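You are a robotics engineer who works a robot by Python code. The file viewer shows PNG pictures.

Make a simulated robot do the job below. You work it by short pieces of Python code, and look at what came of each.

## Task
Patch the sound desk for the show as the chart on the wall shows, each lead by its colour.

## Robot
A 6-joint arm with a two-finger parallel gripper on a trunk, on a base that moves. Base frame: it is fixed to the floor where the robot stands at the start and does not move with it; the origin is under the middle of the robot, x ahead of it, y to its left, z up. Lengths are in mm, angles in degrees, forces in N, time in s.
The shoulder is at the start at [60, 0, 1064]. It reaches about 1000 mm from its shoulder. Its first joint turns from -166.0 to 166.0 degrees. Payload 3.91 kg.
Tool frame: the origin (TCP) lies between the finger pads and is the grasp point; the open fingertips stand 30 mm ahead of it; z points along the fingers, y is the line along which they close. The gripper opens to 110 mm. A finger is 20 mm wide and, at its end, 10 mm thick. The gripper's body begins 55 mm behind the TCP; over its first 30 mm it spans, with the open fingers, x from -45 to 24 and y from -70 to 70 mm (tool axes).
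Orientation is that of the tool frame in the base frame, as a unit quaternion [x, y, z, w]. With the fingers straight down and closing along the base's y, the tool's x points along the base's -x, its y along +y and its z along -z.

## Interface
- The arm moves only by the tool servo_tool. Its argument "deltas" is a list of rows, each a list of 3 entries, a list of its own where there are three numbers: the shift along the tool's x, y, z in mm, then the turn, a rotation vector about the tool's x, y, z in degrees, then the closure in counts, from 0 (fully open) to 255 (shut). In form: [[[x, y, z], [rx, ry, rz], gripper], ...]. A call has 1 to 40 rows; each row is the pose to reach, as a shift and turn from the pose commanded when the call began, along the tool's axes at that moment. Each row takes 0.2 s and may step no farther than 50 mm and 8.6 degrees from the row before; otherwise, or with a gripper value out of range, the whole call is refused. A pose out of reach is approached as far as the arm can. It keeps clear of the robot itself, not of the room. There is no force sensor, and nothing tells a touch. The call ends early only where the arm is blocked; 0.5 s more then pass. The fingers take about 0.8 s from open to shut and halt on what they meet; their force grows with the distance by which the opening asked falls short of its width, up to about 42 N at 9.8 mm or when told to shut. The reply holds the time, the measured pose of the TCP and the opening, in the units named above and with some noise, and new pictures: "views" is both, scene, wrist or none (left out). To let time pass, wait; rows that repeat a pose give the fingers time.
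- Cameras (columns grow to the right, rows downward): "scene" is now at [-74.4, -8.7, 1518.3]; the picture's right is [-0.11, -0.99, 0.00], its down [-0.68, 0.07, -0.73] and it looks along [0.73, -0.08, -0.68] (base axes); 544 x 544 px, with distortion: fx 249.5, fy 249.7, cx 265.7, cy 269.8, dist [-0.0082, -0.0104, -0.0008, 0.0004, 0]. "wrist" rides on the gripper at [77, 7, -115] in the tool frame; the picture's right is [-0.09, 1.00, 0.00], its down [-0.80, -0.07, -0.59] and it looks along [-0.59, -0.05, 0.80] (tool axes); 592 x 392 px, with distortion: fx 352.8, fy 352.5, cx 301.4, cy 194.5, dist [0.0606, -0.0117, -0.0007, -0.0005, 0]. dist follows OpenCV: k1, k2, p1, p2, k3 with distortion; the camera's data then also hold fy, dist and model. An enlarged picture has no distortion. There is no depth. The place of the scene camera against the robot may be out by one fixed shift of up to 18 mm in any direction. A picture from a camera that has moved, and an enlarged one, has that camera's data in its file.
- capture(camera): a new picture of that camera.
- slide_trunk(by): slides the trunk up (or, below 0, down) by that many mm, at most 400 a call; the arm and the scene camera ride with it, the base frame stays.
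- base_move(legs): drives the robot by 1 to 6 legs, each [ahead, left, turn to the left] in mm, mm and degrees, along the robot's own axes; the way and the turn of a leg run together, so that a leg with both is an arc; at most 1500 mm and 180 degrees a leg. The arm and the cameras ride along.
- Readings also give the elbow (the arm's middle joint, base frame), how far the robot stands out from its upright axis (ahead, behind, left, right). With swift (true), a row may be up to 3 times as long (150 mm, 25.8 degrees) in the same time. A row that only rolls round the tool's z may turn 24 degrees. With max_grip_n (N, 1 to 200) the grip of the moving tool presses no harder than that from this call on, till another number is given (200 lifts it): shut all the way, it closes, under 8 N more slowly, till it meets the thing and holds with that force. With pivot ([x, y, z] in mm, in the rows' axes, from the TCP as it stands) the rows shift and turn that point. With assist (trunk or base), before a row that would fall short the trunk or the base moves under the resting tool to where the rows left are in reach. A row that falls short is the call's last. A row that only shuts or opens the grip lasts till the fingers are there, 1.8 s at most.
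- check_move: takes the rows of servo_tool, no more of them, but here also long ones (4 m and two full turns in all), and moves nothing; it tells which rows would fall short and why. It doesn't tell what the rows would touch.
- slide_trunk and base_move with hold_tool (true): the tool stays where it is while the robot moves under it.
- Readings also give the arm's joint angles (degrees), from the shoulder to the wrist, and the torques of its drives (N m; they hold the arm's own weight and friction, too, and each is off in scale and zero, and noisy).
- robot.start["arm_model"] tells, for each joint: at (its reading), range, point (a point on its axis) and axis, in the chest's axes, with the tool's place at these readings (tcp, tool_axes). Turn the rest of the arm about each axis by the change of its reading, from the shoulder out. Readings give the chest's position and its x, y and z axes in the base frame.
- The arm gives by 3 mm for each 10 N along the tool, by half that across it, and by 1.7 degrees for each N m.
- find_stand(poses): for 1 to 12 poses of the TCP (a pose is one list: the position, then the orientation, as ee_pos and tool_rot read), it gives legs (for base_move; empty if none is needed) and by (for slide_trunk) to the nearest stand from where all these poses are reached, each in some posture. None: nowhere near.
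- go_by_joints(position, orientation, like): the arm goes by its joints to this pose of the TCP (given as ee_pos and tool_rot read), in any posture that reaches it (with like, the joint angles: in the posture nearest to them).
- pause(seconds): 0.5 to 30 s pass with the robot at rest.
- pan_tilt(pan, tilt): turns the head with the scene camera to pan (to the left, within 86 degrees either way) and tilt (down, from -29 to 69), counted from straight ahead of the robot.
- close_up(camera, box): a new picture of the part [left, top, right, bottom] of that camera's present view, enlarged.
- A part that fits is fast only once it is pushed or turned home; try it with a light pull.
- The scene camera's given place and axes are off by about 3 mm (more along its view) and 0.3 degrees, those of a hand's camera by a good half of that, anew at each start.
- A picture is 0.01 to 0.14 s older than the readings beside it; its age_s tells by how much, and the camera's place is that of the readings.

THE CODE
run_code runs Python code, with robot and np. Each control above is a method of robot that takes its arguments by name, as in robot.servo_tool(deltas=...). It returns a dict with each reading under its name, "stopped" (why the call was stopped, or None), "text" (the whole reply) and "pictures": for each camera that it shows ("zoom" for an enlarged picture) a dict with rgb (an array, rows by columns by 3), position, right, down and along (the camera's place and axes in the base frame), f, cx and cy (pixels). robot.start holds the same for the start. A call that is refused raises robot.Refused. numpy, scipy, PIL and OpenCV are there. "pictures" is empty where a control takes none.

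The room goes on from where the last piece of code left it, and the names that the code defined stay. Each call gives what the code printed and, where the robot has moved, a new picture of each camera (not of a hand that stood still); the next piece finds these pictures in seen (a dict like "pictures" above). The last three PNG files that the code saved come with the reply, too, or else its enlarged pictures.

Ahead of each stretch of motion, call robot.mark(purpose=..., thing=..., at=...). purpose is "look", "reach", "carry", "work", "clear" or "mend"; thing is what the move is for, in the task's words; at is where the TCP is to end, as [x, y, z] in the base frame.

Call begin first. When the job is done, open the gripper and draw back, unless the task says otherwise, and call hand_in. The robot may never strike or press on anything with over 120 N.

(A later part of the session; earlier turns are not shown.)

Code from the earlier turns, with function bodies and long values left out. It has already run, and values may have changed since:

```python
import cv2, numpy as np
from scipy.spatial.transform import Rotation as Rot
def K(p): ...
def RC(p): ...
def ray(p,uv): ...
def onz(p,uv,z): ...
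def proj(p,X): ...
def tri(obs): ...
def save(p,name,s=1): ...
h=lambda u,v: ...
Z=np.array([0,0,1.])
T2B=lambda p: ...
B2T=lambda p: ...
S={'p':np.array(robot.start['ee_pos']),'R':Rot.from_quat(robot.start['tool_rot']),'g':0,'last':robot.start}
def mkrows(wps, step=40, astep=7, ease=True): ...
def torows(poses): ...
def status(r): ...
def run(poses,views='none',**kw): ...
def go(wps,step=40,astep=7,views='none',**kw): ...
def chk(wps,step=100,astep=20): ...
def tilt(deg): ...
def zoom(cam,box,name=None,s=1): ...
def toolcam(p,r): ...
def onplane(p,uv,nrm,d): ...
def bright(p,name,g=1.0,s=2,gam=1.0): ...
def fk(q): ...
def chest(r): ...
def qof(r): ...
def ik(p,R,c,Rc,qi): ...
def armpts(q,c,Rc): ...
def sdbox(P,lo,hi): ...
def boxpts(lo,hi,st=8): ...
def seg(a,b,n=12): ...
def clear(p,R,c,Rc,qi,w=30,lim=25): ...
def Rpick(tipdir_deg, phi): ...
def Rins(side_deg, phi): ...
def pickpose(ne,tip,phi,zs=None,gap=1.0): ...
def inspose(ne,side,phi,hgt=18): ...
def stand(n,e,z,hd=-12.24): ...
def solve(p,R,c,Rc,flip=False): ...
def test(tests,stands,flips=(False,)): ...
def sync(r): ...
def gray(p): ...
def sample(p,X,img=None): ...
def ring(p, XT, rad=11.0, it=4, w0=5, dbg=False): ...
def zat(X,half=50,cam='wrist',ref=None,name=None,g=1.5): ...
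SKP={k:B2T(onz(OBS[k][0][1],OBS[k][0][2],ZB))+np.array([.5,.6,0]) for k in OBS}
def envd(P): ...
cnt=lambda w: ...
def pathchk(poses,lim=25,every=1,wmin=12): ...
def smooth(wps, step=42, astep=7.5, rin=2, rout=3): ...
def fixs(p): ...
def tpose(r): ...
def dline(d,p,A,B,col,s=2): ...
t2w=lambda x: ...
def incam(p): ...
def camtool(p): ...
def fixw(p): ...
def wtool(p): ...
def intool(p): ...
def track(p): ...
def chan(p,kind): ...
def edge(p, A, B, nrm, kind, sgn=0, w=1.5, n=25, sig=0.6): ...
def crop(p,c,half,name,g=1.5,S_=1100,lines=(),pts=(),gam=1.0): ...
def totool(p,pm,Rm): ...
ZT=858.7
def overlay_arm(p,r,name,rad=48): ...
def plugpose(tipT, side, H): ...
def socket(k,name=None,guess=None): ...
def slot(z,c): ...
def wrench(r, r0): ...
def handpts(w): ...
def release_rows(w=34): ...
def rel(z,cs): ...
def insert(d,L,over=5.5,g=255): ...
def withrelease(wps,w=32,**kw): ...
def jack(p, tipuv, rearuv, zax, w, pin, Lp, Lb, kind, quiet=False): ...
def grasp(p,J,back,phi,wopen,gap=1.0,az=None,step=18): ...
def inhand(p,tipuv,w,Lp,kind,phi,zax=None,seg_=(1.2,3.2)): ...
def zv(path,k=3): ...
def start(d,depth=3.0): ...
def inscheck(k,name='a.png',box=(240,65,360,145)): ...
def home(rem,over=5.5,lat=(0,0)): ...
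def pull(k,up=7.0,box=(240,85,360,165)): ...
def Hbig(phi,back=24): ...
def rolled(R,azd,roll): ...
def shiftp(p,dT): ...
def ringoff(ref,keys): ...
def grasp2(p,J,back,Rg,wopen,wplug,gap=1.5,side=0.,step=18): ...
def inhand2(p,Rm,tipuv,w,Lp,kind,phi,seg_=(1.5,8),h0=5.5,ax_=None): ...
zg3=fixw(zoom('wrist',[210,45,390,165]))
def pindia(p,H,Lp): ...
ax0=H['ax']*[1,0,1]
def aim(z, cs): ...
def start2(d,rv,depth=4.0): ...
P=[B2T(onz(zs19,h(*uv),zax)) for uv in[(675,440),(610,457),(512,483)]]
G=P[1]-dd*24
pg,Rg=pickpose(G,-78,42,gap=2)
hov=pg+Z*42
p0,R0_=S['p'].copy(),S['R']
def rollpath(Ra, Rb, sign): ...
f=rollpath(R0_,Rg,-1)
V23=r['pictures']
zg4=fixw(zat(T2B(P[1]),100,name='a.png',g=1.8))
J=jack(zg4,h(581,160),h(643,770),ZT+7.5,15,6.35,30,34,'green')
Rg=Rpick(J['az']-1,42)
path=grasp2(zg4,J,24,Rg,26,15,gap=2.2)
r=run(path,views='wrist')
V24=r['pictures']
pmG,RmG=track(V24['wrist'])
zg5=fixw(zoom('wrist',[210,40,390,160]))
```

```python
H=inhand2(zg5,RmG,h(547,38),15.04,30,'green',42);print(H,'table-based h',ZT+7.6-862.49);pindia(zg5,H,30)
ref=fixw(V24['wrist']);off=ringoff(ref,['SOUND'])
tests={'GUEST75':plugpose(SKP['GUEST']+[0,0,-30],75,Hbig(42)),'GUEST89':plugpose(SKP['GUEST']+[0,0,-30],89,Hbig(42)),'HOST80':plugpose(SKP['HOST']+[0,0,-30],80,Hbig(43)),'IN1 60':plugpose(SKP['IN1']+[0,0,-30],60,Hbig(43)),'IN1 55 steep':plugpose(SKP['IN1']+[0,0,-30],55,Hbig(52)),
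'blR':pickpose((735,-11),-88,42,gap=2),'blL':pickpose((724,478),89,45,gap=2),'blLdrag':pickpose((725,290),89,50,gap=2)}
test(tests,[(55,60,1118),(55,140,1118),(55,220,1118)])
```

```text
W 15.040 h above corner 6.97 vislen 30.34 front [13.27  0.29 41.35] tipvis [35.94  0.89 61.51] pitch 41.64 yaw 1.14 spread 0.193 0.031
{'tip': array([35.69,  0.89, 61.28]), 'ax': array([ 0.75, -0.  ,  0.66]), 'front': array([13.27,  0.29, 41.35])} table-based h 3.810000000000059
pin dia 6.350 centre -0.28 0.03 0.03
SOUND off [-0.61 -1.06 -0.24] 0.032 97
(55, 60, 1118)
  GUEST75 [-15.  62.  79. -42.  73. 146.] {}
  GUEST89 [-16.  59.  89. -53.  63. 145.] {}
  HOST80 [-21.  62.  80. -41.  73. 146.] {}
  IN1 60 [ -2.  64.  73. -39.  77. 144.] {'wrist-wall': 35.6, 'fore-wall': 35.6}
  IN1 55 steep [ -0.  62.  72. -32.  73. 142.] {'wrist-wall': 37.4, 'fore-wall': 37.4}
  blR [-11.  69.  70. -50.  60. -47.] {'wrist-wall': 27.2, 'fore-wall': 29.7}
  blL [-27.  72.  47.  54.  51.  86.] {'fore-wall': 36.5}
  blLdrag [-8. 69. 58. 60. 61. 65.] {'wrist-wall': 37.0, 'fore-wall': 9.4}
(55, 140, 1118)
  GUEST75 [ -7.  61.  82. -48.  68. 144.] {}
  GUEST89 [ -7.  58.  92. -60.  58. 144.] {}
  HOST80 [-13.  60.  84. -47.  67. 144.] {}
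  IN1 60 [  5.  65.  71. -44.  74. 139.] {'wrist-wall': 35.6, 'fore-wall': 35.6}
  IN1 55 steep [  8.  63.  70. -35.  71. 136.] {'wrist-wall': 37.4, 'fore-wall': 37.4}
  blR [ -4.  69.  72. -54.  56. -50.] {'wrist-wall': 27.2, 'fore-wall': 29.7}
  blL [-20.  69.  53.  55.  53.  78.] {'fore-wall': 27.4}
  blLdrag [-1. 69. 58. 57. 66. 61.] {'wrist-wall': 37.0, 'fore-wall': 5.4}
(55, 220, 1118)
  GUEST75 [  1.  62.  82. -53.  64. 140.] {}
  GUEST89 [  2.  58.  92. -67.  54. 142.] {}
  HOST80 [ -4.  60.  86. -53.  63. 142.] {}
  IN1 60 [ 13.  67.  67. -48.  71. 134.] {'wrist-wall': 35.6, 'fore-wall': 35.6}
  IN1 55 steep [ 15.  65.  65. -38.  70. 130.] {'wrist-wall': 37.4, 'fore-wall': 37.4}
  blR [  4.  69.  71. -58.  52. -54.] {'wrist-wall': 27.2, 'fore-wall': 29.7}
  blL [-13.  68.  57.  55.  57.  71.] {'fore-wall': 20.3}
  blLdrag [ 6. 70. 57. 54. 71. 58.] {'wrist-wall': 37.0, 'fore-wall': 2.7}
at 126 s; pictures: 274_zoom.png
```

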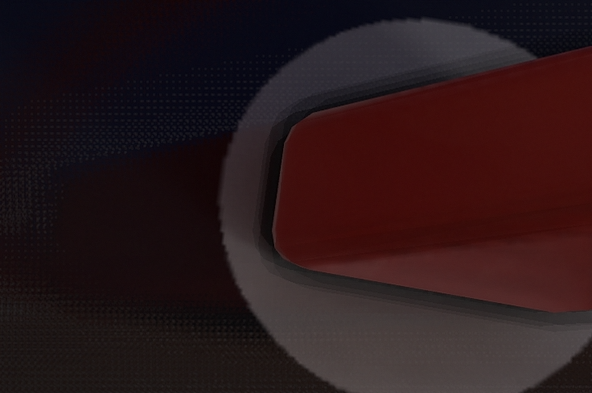

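```python
def inhand3(p,tipuv,w,Lp,kind,ax_,vis=30.95):
    # range from the pin's visible length; side place from the body's and the pin's edges
    t=intool(p);ax_=ax_*[1,0,1];ax_=ax_/np.linalg.norm(ax_);y=np.array([0,1.,0]);u=np.cross(y,ax_);c0=np.array([-10,0,30])@u;hgt=c0+5
    for it in range(4):
        T=onplane(t,tipuv,u,hgt);F=T-ax_*vis;F[1]=0
        of=np.median(edge(t,F+u*w/2-y*1.5,F+u*w/2+y*1.5,ax_,kind,-1,w=2.5));L=vis-of
        Ff=F+ax_*of;hgt-=(t['position']@u-hgt)*(vis/L-1)*.9
    A=Ff-ax_*1.5;B=Ff-ax_*8;e=u*.207*w
    o1=edge(t,A+y*w/2+e,B+y*w/2+e,y,kind,-1,w=1.);o2=edge(t,A-y*w/2+e,B-y*w/2+e,-y,kind,-1,w=1.);Ff[1]=np.median(o1-o2)/2
    axy=ax_+y*(T[1]-Ff[1])/L
    print('W %.3f h %.2f L %.2f'%(w+np.median(o1+o2),hgt-c0,L),'front',Ff,'yaw %.2f'%np.degrees(axy[1]),np.std(o1).round(2),np.std(o2).round(2))
    return {'tip':Ff+axy*Lp,'ax':axy,'front':Ff}
print('first plug:',inhand3(zg3,h(538,6),15,30,'green',ax0))
ax1=H['ax'].copy();H=inhand3(zg5,h(547,38),15,30,'green',ax1);print(H)
R1=Rpick(52,-22);f=rollpath(S['R'],R1,1)
wps=[(S['p']+T2B([2,2,70]),f(.03),255),(T2B([700,-520,1080]),f(.3),255),(T2B([665,-430,1190]),f(.65),255),(T2B([630,-370,1260]),R1,255)]
path=smooth(wps,step=42,astep=8.2,rin=1,rout=2);Q=pathchk(path,25)
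print([round(np.linalg.norm(B2T(p+R.apply(H['front']-H['ax']*50))-SKP['IN3']-[0,0,50])) for p,R,g in path])
print([B2T(p+R.apply(H['tip'])).round(0).tolist() for p,R,g in path[:12]])
```

```text
W 14.880 h 6.41 L 30.95 front [12.74  0.01 41.86] yaw 0.34 0.05 0.02
first plug: {'tip': array([35.02,  0.19, 61.94]), 'ax': array([0.74, 0.01, 0.67]), 'front': array([12.74,  0.01, 41.86])}
W 15.380 h 3.37 L 30.95 front [11.85  0.11 44.91] yaw 1.13 0.2 0.03
{'tip': array([34.27,  0.7 , 64.85]), 'ax': array([0.75, 0.02, 0.66]), 'front': array([11.85,  0.11, 44.91])}
roll 224.74509741904245
30 rows {'finger-table': (23.5, 0), 'body-wall': (22.6, 3), 'body-plugSPL': (23.8, 0)}
 qend [  2.  35.  58. -18. 100. 125.] min [  2.  35.  58. -70.  37. -66.] max [ 20.  67.  73. -18. 100. 125.] maxstep [1. 4. 1. 6. 3. 8.] min|q5| 37.0
[374, 368, 364, 360, 354, 348, 342, 336, 332, 330, 329, 328, 328, 328, 328, 329, 330, 331, 333, 335, 337, 339, 341, 343, 345, 347, 348, 349, 350, 350]
[[733.0, -652.0, 886.0], [732.0, -651.0, 927.0], [725.0, -648.0, 953.0], [718.0, -642.0, 972.0], [709.0, -633.0, 987.0], [701.0, -622.0, 1000.0], [693.0, -609.0, 1010.0], [685.0, -595.0, 1020.0], [677.0, -581.0, 1029.0], [671.0, -567.0, 1040.0], [664.0, -554.0, 1051.0], [658.0, -540.0, 1061.0]]
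at 126 s; pictures: none, as the robot has not moved
```

```python
robot.mark(purpose='carry',thing='green lead, plug for STAGE GUEST',at=T2B([630,-90,1260]).tolist())
r=run(path)
if not r['stopped']:
    r=robot.base_move(legs=[[0,280,0]]);print(r['text']);sync(r);print(B2T(r['ee_pos']),B2T(r['chest position']))
    zs21=zoom('scene',[200,130,440,370],'a.png',2)
```

```text
t 132.3 stop None T [ 630.07 -370.95 1261.3 ] err [ 0.07 -0.95  1.3 ] rerr [ 0.11 -0.01  0.01] w 13.8 q [2.8, 35.0, 0.0, 57.9, -18.1, 99.8, 124.2] tq [-0.16, -19.55, -0.31, -8.97, -1.35, 0.27, -0.1] chest [8.6, -228.6, 1118.4]
t: 134.6
ee_pos: [596.3, -221.8, 1260.5]
tool_rot: [0.923, 0.334, -0.18, 0.064]
grip_width: 13.8
joint angles: [2.7, 35.0, 0.0, 57.9, -18.1, 99.8, 124.1]
joint torques: [-0.14, -20.94, -0.41, -7.94, -1.25, 0.2, -0.01]
elbow: [324.1, -21.0, 1497.7]
trunk travel left (down, up): [-533.0, 7.0]
robot x, y, heading: [65.4, 42.6, -12.0]
stands out: [678.0, 280.0, 280.0, 280.0]
chest position: [67.5, 45.4, 1118.7]
chest axes: [[0.9773, -0.2119, -0.0013], [0.2119, 0.9773, 0.0001], [0.0013, -0.0003, 1.0]]
head pan, tilt: [-6.2, 42.9]
[ 629.77  -90.34 1260.5 ] [  56.34   58.68 1118.7 ]
at 135 s; pictures: scene, wrist, a.png
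```

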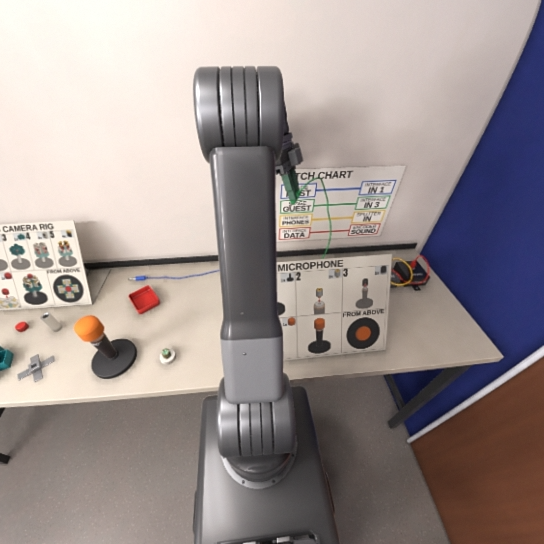

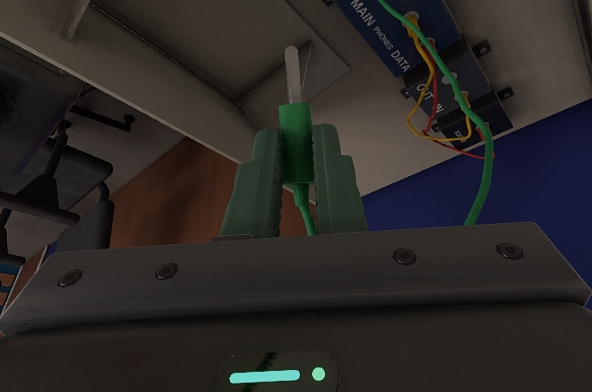

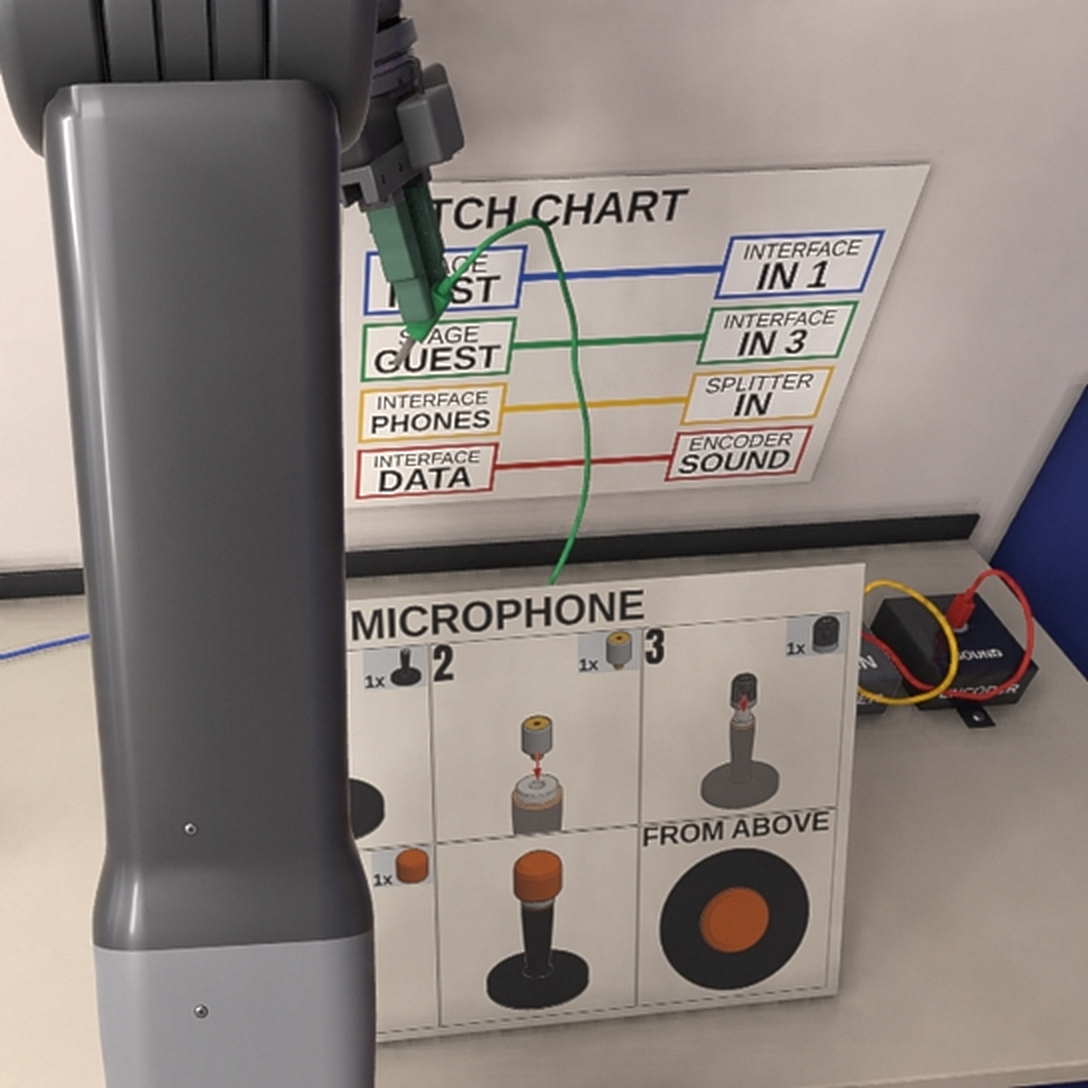

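```python
zg6=fixw(zoom('wrist',[210,40,390,160]));bright(zg6,'b.png',2)
ph,Rh=plugpose(SKP['GUEST']+[0,0,10],70,H);pe,_=plugpose(SKP['GUEST']+[0,0,-30],70,H)
wps=[(T2B([572,-55,1185]),Rpick(48,-26),255),(T2B([548,-30,1070]),Rpick(48,-32),255),(T2B([590,0,1015]),Rpick(58,-42),255),(ph,Rh,255)]
path=smooth(wps,step=34,rin=1,rout=3);Q=pathchk(path,30)
print([B2T(p+R.apply(H['tip'])).round(0).tolist() for p,R,g in path])
robot.mark(purpose='carry',thing='green lead, plug for STAGE GUEST',at=pe.tolist())
r=run(path,views='both');V25=r['pictures']
z,c,cs=socket('GUEST','a.png');d=rel(z,cs)
zg7=fixw(zoom('wrist',[210,40,390,160]));bright(zg7,'c.png',2)
```

```text
13 rows {}
 qend [-15.  59.  75. -38.  81. 143.] min [-15.  31.  62. -38.  78. 126.] max [  2.  59.  88. -18.  98. 149.] maxstep [3. 5. 7. 4. 4. 4.] min|q5| 78.0
[[623.0, -79.0, 1177.0], [601.0, -68.0, 1154.0], [582.0, -59.0, 1128.0], [569.0, -51.0, 1098.0], [559.0, -46.0, 1066.0], [551.0, -41.0, 1034.0], [546.0, -36.0, 1002.0], [551.0, -28.0, 974.0], [571.0, -19.0, 953.0], [594.0, -12.0, 935.0], [615.0, -7.0, 924.0], [630.0, -5.0, 919.0], [637.0, -4.0, 917.0]]
t 138.5 stop None T [646.05  18.08 985.2 ] err [-0.81 -2.15 -0.1 ] rerr [ 0.29  0.09 -0.19] w 13.8 q [-14.9, 58.9, 0.0, 75.8, -37.6, 81.0, 142.8] tq [0.04, -24.88, -0.19, -4.53, -0.97, 0.73, -0.05] chest [68.5, 45.1, 1117.7]
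GUEST on plane [636.81  -6.26 906.6 ] rad 11.251 rms 0.037 n 180 by size [637.74  -4.09 908.  ]
cam-tool err [-1.45 -2.93  1.31] [ 0.05  0.15 -0.13]
tip [635.77  -6.54 917.91] delta [ 1.97  2.45 -9.91] axis [-0.0026, 0.0009, -1.0002] y [0.9387, -0.3441, -0.0225]
at 138 s; pictures: scene, wrist, b.png, a.png, c.png
```

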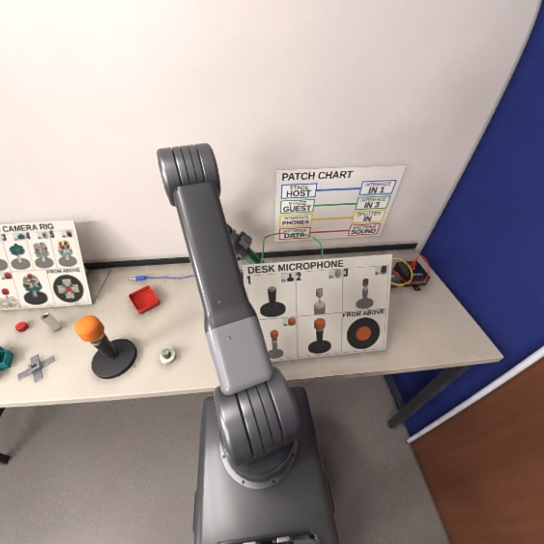

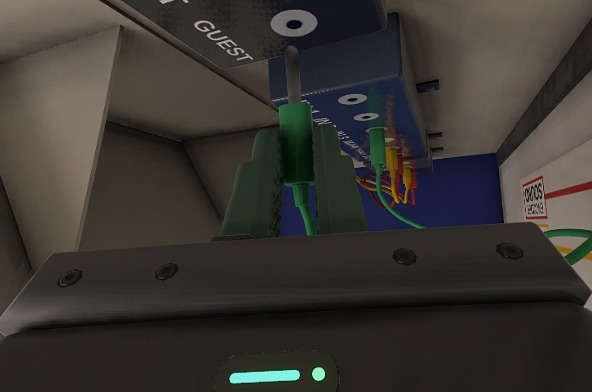

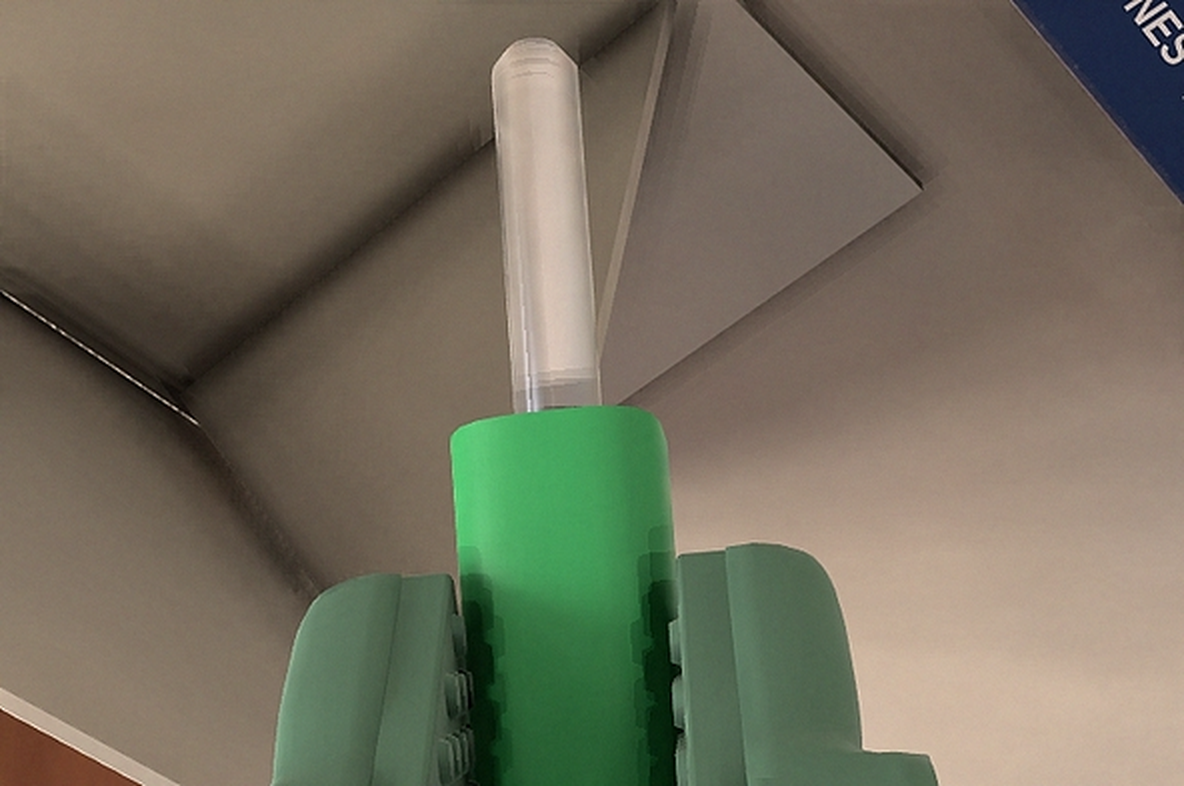

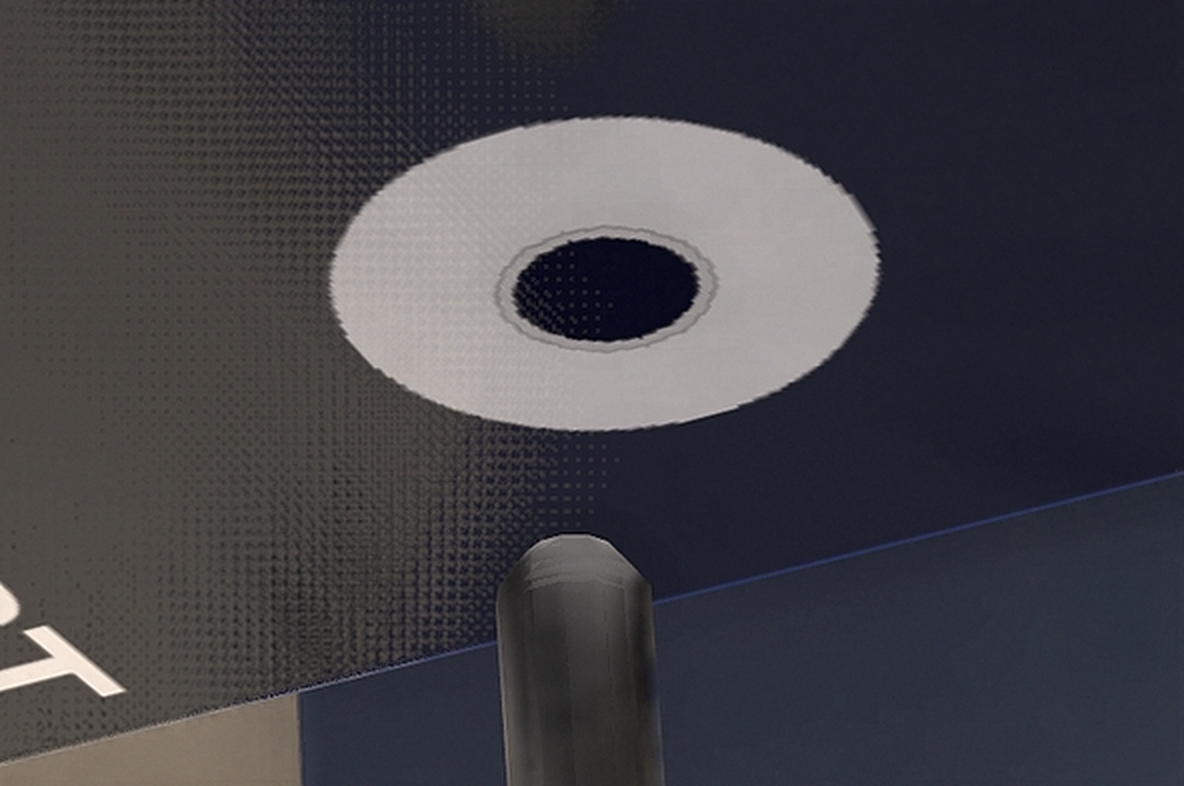

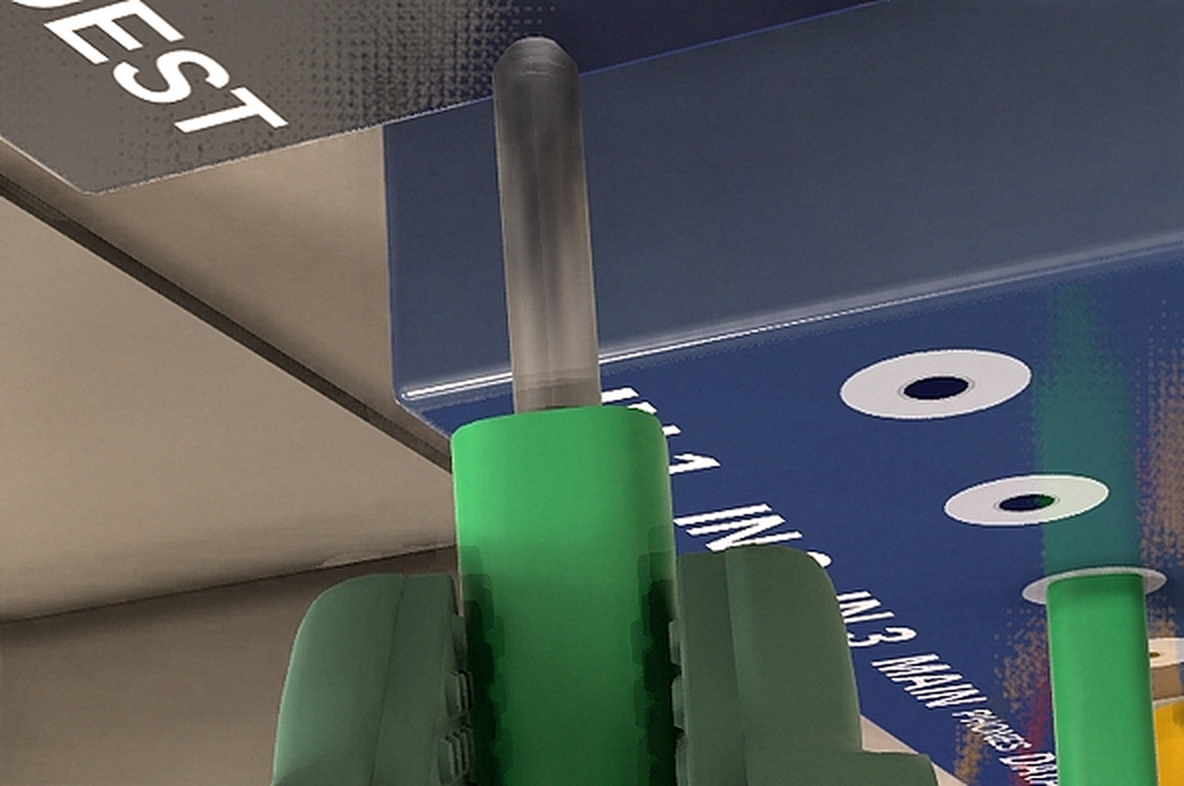

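```python
import inspect
sc=robot.capture(camera='scene')['pictures']['scene']
from PIL import Image
Image.fromarray(sc['rgb']).resize((1088,1088),Image.LANCZOS).save('s.png')
```

```text
at 138 s; pictures: s.png
```

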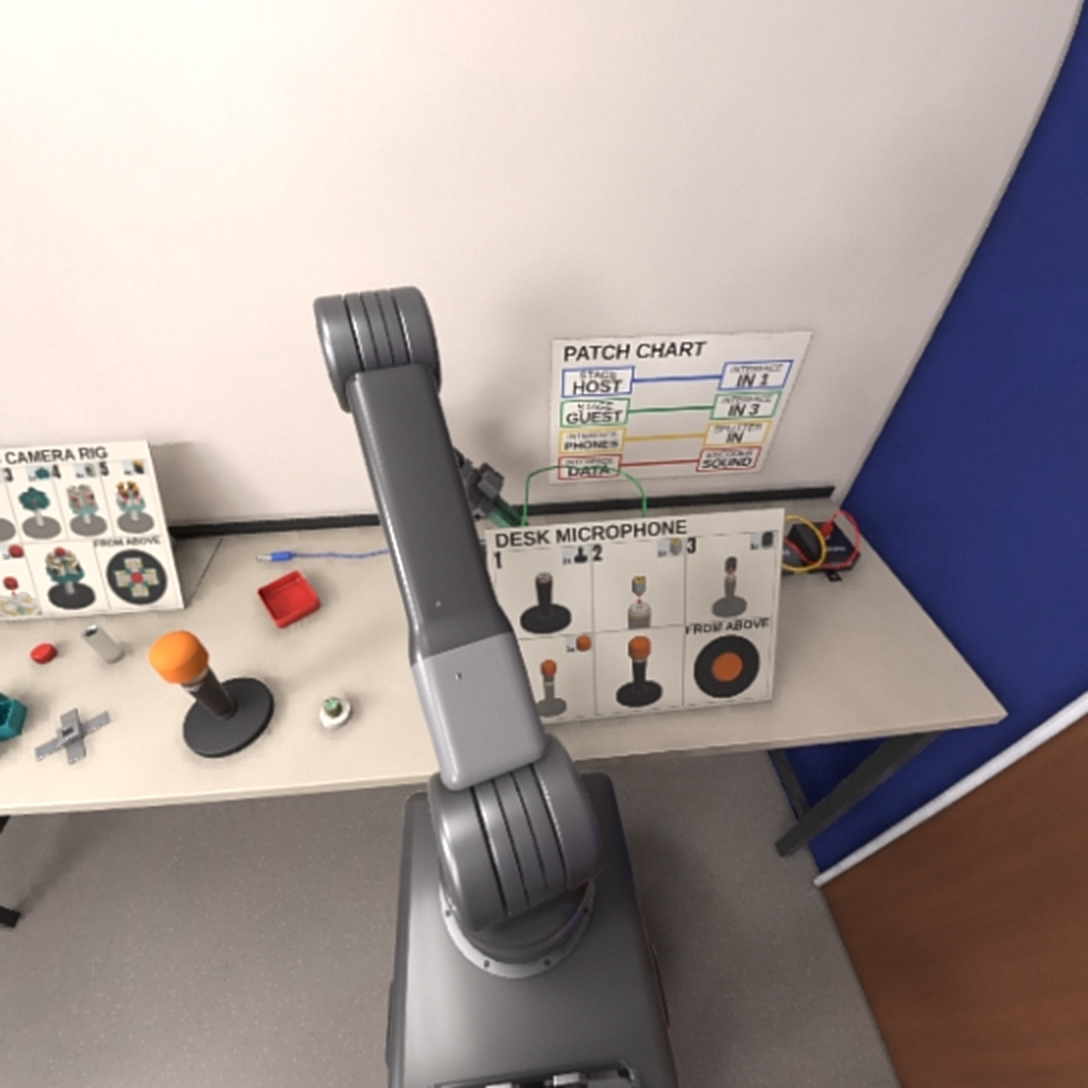

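```python
w=robot.capture(camera='wrist')['pictures']['wrist'];bright(w,'w.png',1.5)
zg8=zoom('wrist',[210,40,390,160]);bright(zg8,'a.png',2)
zs_=zoom('scene',[225,205,345,285],'s.png',2)
H=inhand3(zg7,h(535,37),15,30,'green',ax1);print(H)
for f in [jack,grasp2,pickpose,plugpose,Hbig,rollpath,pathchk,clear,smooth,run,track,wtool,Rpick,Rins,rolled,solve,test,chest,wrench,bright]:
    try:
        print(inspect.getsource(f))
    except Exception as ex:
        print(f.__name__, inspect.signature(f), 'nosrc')
```

```text
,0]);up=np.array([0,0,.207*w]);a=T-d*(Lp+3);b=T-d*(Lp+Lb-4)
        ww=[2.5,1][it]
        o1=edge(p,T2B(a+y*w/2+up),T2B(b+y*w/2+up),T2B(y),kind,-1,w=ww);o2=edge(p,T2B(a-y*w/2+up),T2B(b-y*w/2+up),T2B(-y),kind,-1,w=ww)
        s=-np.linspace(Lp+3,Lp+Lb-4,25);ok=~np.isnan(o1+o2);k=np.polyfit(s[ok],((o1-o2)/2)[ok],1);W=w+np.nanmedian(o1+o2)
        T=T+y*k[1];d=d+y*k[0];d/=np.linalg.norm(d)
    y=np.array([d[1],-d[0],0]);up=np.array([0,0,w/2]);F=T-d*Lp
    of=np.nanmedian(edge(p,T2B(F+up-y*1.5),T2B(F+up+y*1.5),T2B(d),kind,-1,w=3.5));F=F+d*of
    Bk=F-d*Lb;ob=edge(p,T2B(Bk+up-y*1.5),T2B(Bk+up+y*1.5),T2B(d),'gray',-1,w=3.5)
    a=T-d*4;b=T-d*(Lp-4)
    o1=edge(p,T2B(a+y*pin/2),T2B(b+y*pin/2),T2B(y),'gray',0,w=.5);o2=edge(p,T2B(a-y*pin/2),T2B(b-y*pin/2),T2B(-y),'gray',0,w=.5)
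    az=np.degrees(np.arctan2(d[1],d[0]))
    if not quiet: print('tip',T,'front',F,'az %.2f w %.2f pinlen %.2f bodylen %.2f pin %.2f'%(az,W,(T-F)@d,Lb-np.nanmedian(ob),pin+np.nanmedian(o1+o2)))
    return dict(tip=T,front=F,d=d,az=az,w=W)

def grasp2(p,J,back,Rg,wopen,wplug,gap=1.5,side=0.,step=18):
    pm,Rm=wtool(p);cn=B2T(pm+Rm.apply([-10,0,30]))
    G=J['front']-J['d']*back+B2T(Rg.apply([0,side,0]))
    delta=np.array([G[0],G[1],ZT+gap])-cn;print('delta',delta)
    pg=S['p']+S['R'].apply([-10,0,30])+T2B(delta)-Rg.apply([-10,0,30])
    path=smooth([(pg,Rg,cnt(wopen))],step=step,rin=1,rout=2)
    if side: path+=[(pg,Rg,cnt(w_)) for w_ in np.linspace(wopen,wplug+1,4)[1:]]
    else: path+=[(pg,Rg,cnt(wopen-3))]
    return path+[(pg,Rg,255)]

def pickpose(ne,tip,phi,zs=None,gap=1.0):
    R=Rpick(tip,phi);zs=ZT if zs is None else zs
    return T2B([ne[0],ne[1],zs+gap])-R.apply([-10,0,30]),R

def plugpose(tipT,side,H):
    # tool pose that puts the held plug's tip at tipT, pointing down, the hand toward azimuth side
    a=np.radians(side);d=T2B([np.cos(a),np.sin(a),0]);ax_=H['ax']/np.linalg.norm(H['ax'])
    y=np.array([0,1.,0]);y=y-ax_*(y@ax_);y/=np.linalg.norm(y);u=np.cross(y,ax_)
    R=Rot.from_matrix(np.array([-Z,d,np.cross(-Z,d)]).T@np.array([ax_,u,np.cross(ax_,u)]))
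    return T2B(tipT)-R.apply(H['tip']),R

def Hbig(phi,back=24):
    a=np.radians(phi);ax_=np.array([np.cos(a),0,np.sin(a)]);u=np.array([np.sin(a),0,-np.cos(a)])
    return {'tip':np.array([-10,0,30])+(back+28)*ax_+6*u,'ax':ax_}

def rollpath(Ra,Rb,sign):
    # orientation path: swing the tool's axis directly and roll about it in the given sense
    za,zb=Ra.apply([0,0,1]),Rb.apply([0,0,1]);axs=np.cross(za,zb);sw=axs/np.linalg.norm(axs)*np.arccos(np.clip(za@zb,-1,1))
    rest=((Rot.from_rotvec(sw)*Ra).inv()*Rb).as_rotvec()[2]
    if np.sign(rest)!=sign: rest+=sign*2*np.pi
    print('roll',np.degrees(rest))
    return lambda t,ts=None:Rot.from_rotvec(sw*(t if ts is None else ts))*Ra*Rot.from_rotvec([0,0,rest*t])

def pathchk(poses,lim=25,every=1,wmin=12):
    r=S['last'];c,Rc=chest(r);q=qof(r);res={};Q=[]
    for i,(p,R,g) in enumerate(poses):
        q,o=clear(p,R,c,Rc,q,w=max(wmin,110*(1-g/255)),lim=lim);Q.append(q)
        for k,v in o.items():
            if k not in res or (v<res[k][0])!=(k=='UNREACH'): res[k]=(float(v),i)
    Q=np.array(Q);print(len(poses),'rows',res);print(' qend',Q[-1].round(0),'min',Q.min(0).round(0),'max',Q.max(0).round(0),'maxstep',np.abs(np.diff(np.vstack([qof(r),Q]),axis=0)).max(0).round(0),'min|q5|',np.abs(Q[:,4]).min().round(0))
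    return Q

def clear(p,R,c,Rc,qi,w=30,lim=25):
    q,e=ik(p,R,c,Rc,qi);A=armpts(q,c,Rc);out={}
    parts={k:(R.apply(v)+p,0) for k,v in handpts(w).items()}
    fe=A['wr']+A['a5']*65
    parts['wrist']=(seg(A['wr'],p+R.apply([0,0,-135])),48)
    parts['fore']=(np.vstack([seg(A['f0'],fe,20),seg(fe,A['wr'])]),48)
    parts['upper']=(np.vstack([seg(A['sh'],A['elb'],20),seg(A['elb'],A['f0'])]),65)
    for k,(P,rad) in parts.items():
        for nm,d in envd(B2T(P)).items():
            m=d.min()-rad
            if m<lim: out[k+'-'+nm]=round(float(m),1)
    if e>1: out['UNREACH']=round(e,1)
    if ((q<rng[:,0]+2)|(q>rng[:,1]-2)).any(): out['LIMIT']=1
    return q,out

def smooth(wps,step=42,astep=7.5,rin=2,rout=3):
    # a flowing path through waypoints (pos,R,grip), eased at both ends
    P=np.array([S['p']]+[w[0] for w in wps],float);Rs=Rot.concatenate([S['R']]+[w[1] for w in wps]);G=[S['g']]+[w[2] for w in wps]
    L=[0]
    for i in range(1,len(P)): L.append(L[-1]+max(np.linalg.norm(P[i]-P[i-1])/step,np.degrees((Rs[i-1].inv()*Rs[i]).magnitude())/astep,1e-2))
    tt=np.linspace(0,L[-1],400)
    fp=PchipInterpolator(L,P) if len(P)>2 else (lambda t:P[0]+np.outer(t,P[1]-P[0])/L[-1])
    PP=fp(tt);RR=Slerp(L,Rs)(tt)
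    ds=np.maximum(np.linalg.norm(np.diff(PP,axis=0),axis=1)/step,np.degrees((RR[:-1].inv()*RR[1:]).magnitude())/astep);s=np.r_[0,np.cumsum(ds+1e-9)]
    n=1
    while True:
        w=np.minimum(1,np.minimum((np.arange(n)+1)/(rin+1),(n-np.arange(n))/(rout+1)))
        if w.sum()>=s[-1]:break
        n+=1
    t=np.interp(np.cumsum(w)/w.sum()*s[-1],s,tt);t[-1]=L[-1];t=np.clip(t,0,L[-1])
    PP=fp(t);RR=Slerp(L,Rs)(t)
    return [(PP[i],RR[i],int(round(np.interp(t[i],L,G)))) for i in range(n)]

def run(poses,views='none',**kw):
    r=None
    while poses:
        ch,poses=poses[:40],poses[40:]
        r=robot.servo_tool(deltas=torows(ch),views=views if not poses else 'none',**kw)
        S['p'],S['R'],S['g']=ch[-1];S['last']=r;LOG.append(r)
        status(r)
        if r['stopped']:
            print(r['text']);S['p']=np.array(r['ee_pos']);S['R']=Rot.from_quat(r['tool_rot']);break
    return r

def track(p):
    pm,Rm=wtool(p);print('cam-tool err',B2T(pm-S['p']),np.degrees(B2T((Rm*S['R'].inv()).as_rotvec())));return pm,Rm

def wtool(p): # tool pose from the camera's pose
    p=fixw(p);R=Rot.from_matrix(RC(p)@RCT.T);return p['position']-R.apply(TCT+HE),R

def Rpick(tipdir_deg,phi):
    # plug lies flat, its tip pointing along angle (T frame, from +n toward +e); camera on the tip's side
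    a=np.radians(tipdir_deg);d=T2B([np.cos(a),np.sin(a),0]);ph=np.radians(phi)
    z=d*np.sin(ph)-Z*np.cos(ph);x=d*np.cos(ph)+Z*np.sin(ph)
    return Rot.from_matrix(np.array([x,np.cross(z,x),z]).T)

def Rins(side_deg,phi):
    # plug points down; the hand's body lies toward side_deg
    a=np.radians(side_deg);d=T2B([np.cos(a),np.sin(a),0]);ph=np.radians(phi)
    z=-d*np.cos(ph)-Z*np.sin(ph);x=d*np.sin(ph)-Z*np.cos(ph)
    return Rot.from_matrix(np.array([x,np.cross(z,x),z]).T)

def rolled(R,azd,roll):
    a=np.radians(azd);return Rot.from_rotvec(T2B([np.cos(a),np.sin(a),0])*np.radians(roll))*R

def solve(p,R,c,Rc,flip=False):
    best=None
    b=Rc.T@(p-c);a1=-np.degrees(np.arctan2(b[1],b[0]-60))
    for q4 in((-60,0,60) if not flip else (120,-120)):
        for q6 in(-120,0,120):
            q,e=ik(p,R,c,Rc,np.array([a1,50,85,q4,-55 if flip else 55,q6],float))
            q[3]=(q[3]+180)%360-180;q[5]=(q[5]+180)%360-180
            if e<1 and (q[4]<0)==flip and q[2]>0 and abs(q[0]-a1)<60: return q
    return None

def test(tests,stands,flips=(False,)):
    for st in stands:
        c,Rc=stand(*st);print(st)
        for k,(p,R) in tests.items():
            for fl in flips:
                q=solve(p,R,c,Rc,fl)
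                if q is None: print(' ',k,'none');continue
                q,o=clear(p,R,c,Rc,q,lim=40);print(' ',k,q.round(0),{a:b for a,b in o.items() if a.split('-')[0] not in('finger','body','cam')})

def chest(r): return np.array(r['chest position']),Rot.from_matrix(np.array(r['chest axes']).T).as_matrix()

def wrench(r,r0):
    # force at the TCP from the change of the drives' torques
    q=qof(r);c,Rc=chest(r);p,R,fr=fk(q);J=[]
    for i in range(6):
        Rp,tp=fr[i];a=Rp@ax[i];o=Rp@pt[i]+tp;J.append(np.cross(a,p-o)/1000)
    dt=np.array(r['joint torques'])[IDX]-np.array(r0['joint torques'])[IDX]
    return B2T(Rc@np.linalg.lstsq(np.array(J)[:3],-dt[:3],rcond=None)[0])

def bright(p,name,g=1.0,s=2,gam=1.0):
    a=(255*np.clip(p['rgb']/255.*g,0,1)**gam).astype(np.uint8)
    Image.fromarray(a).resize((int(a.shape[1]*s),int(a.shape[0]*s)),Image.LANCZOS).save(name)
at 138 s; pictures: w.png, a.png, s.png
```

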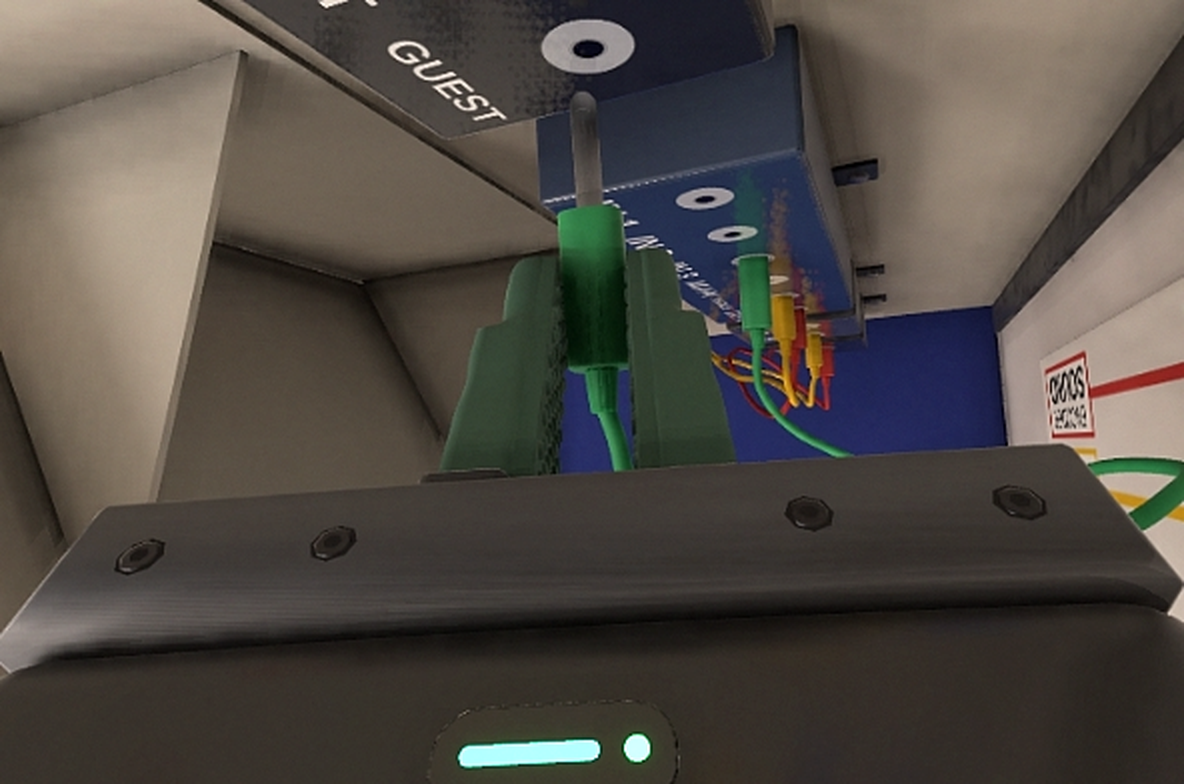

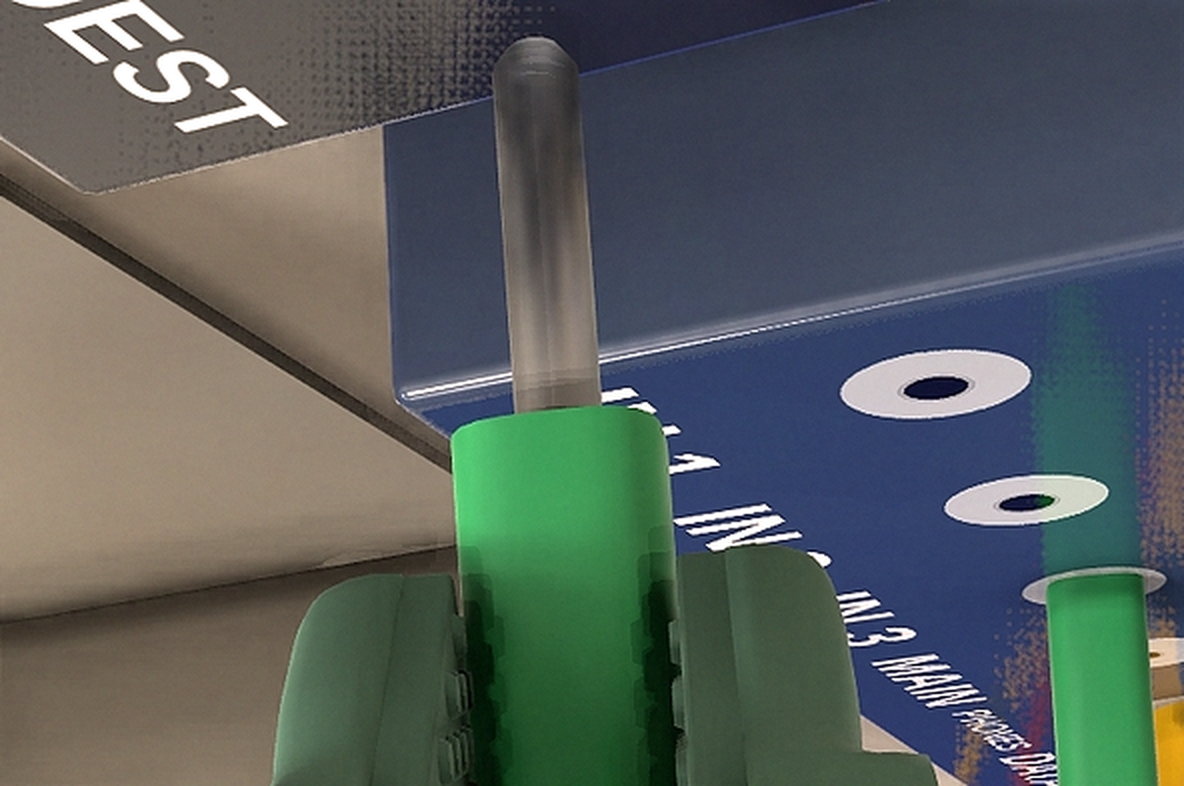

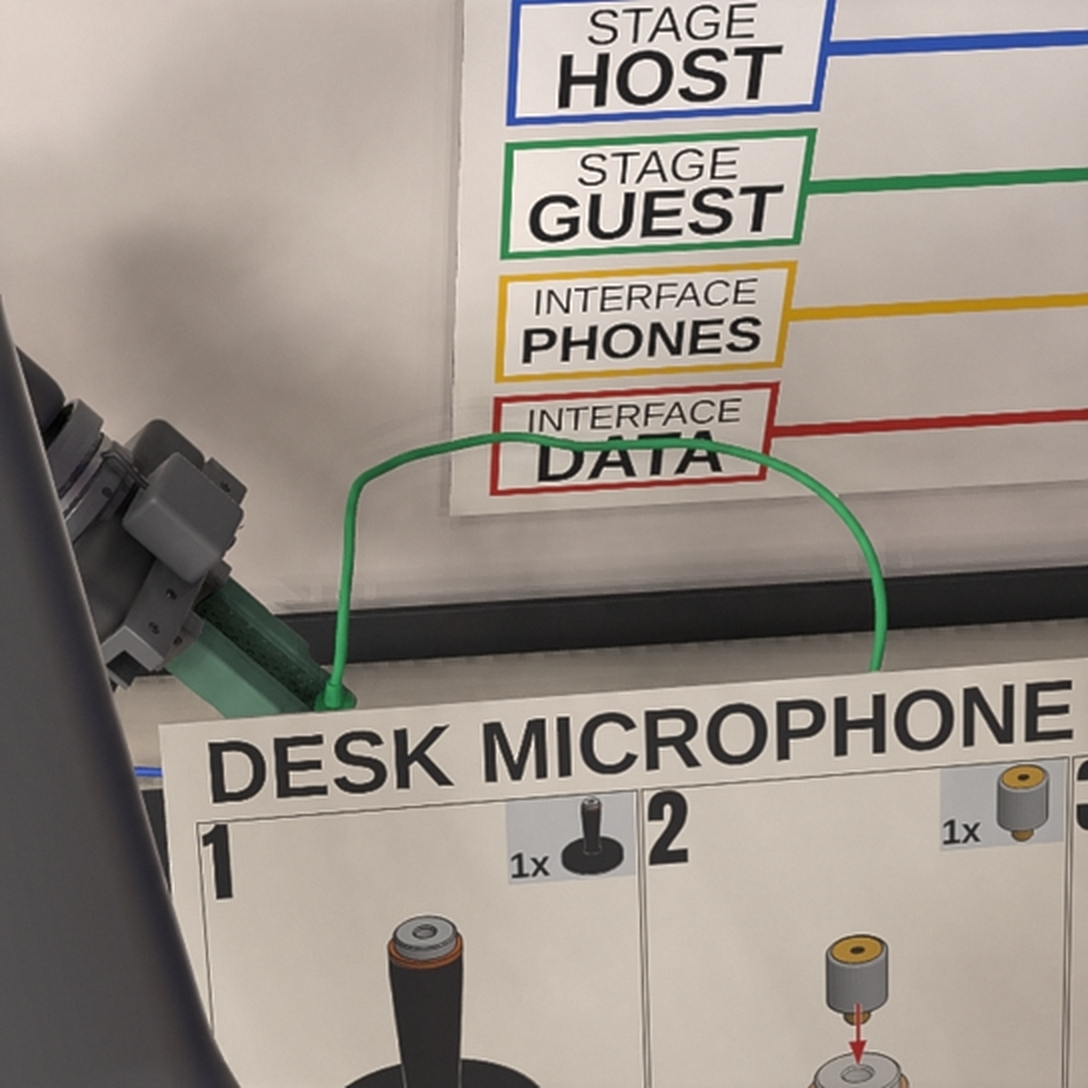

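```python
H=inhand3(zg8,h(535,37),15,30,'green',ax1);print(H)
```

```text
W 15.300 h 4.14 L 30.95 front [12.18 -0.21 44.17] yaw 0.17 0.16 0.02
{'tip': array([34.6 , -0.12, 64.1 ]), 'ax': array([0.75, 0.  , 0.66]), 'front': array([12.18, -0.21, 44.17])}
at 138 s; pictures: none, as the robot has not moved
```

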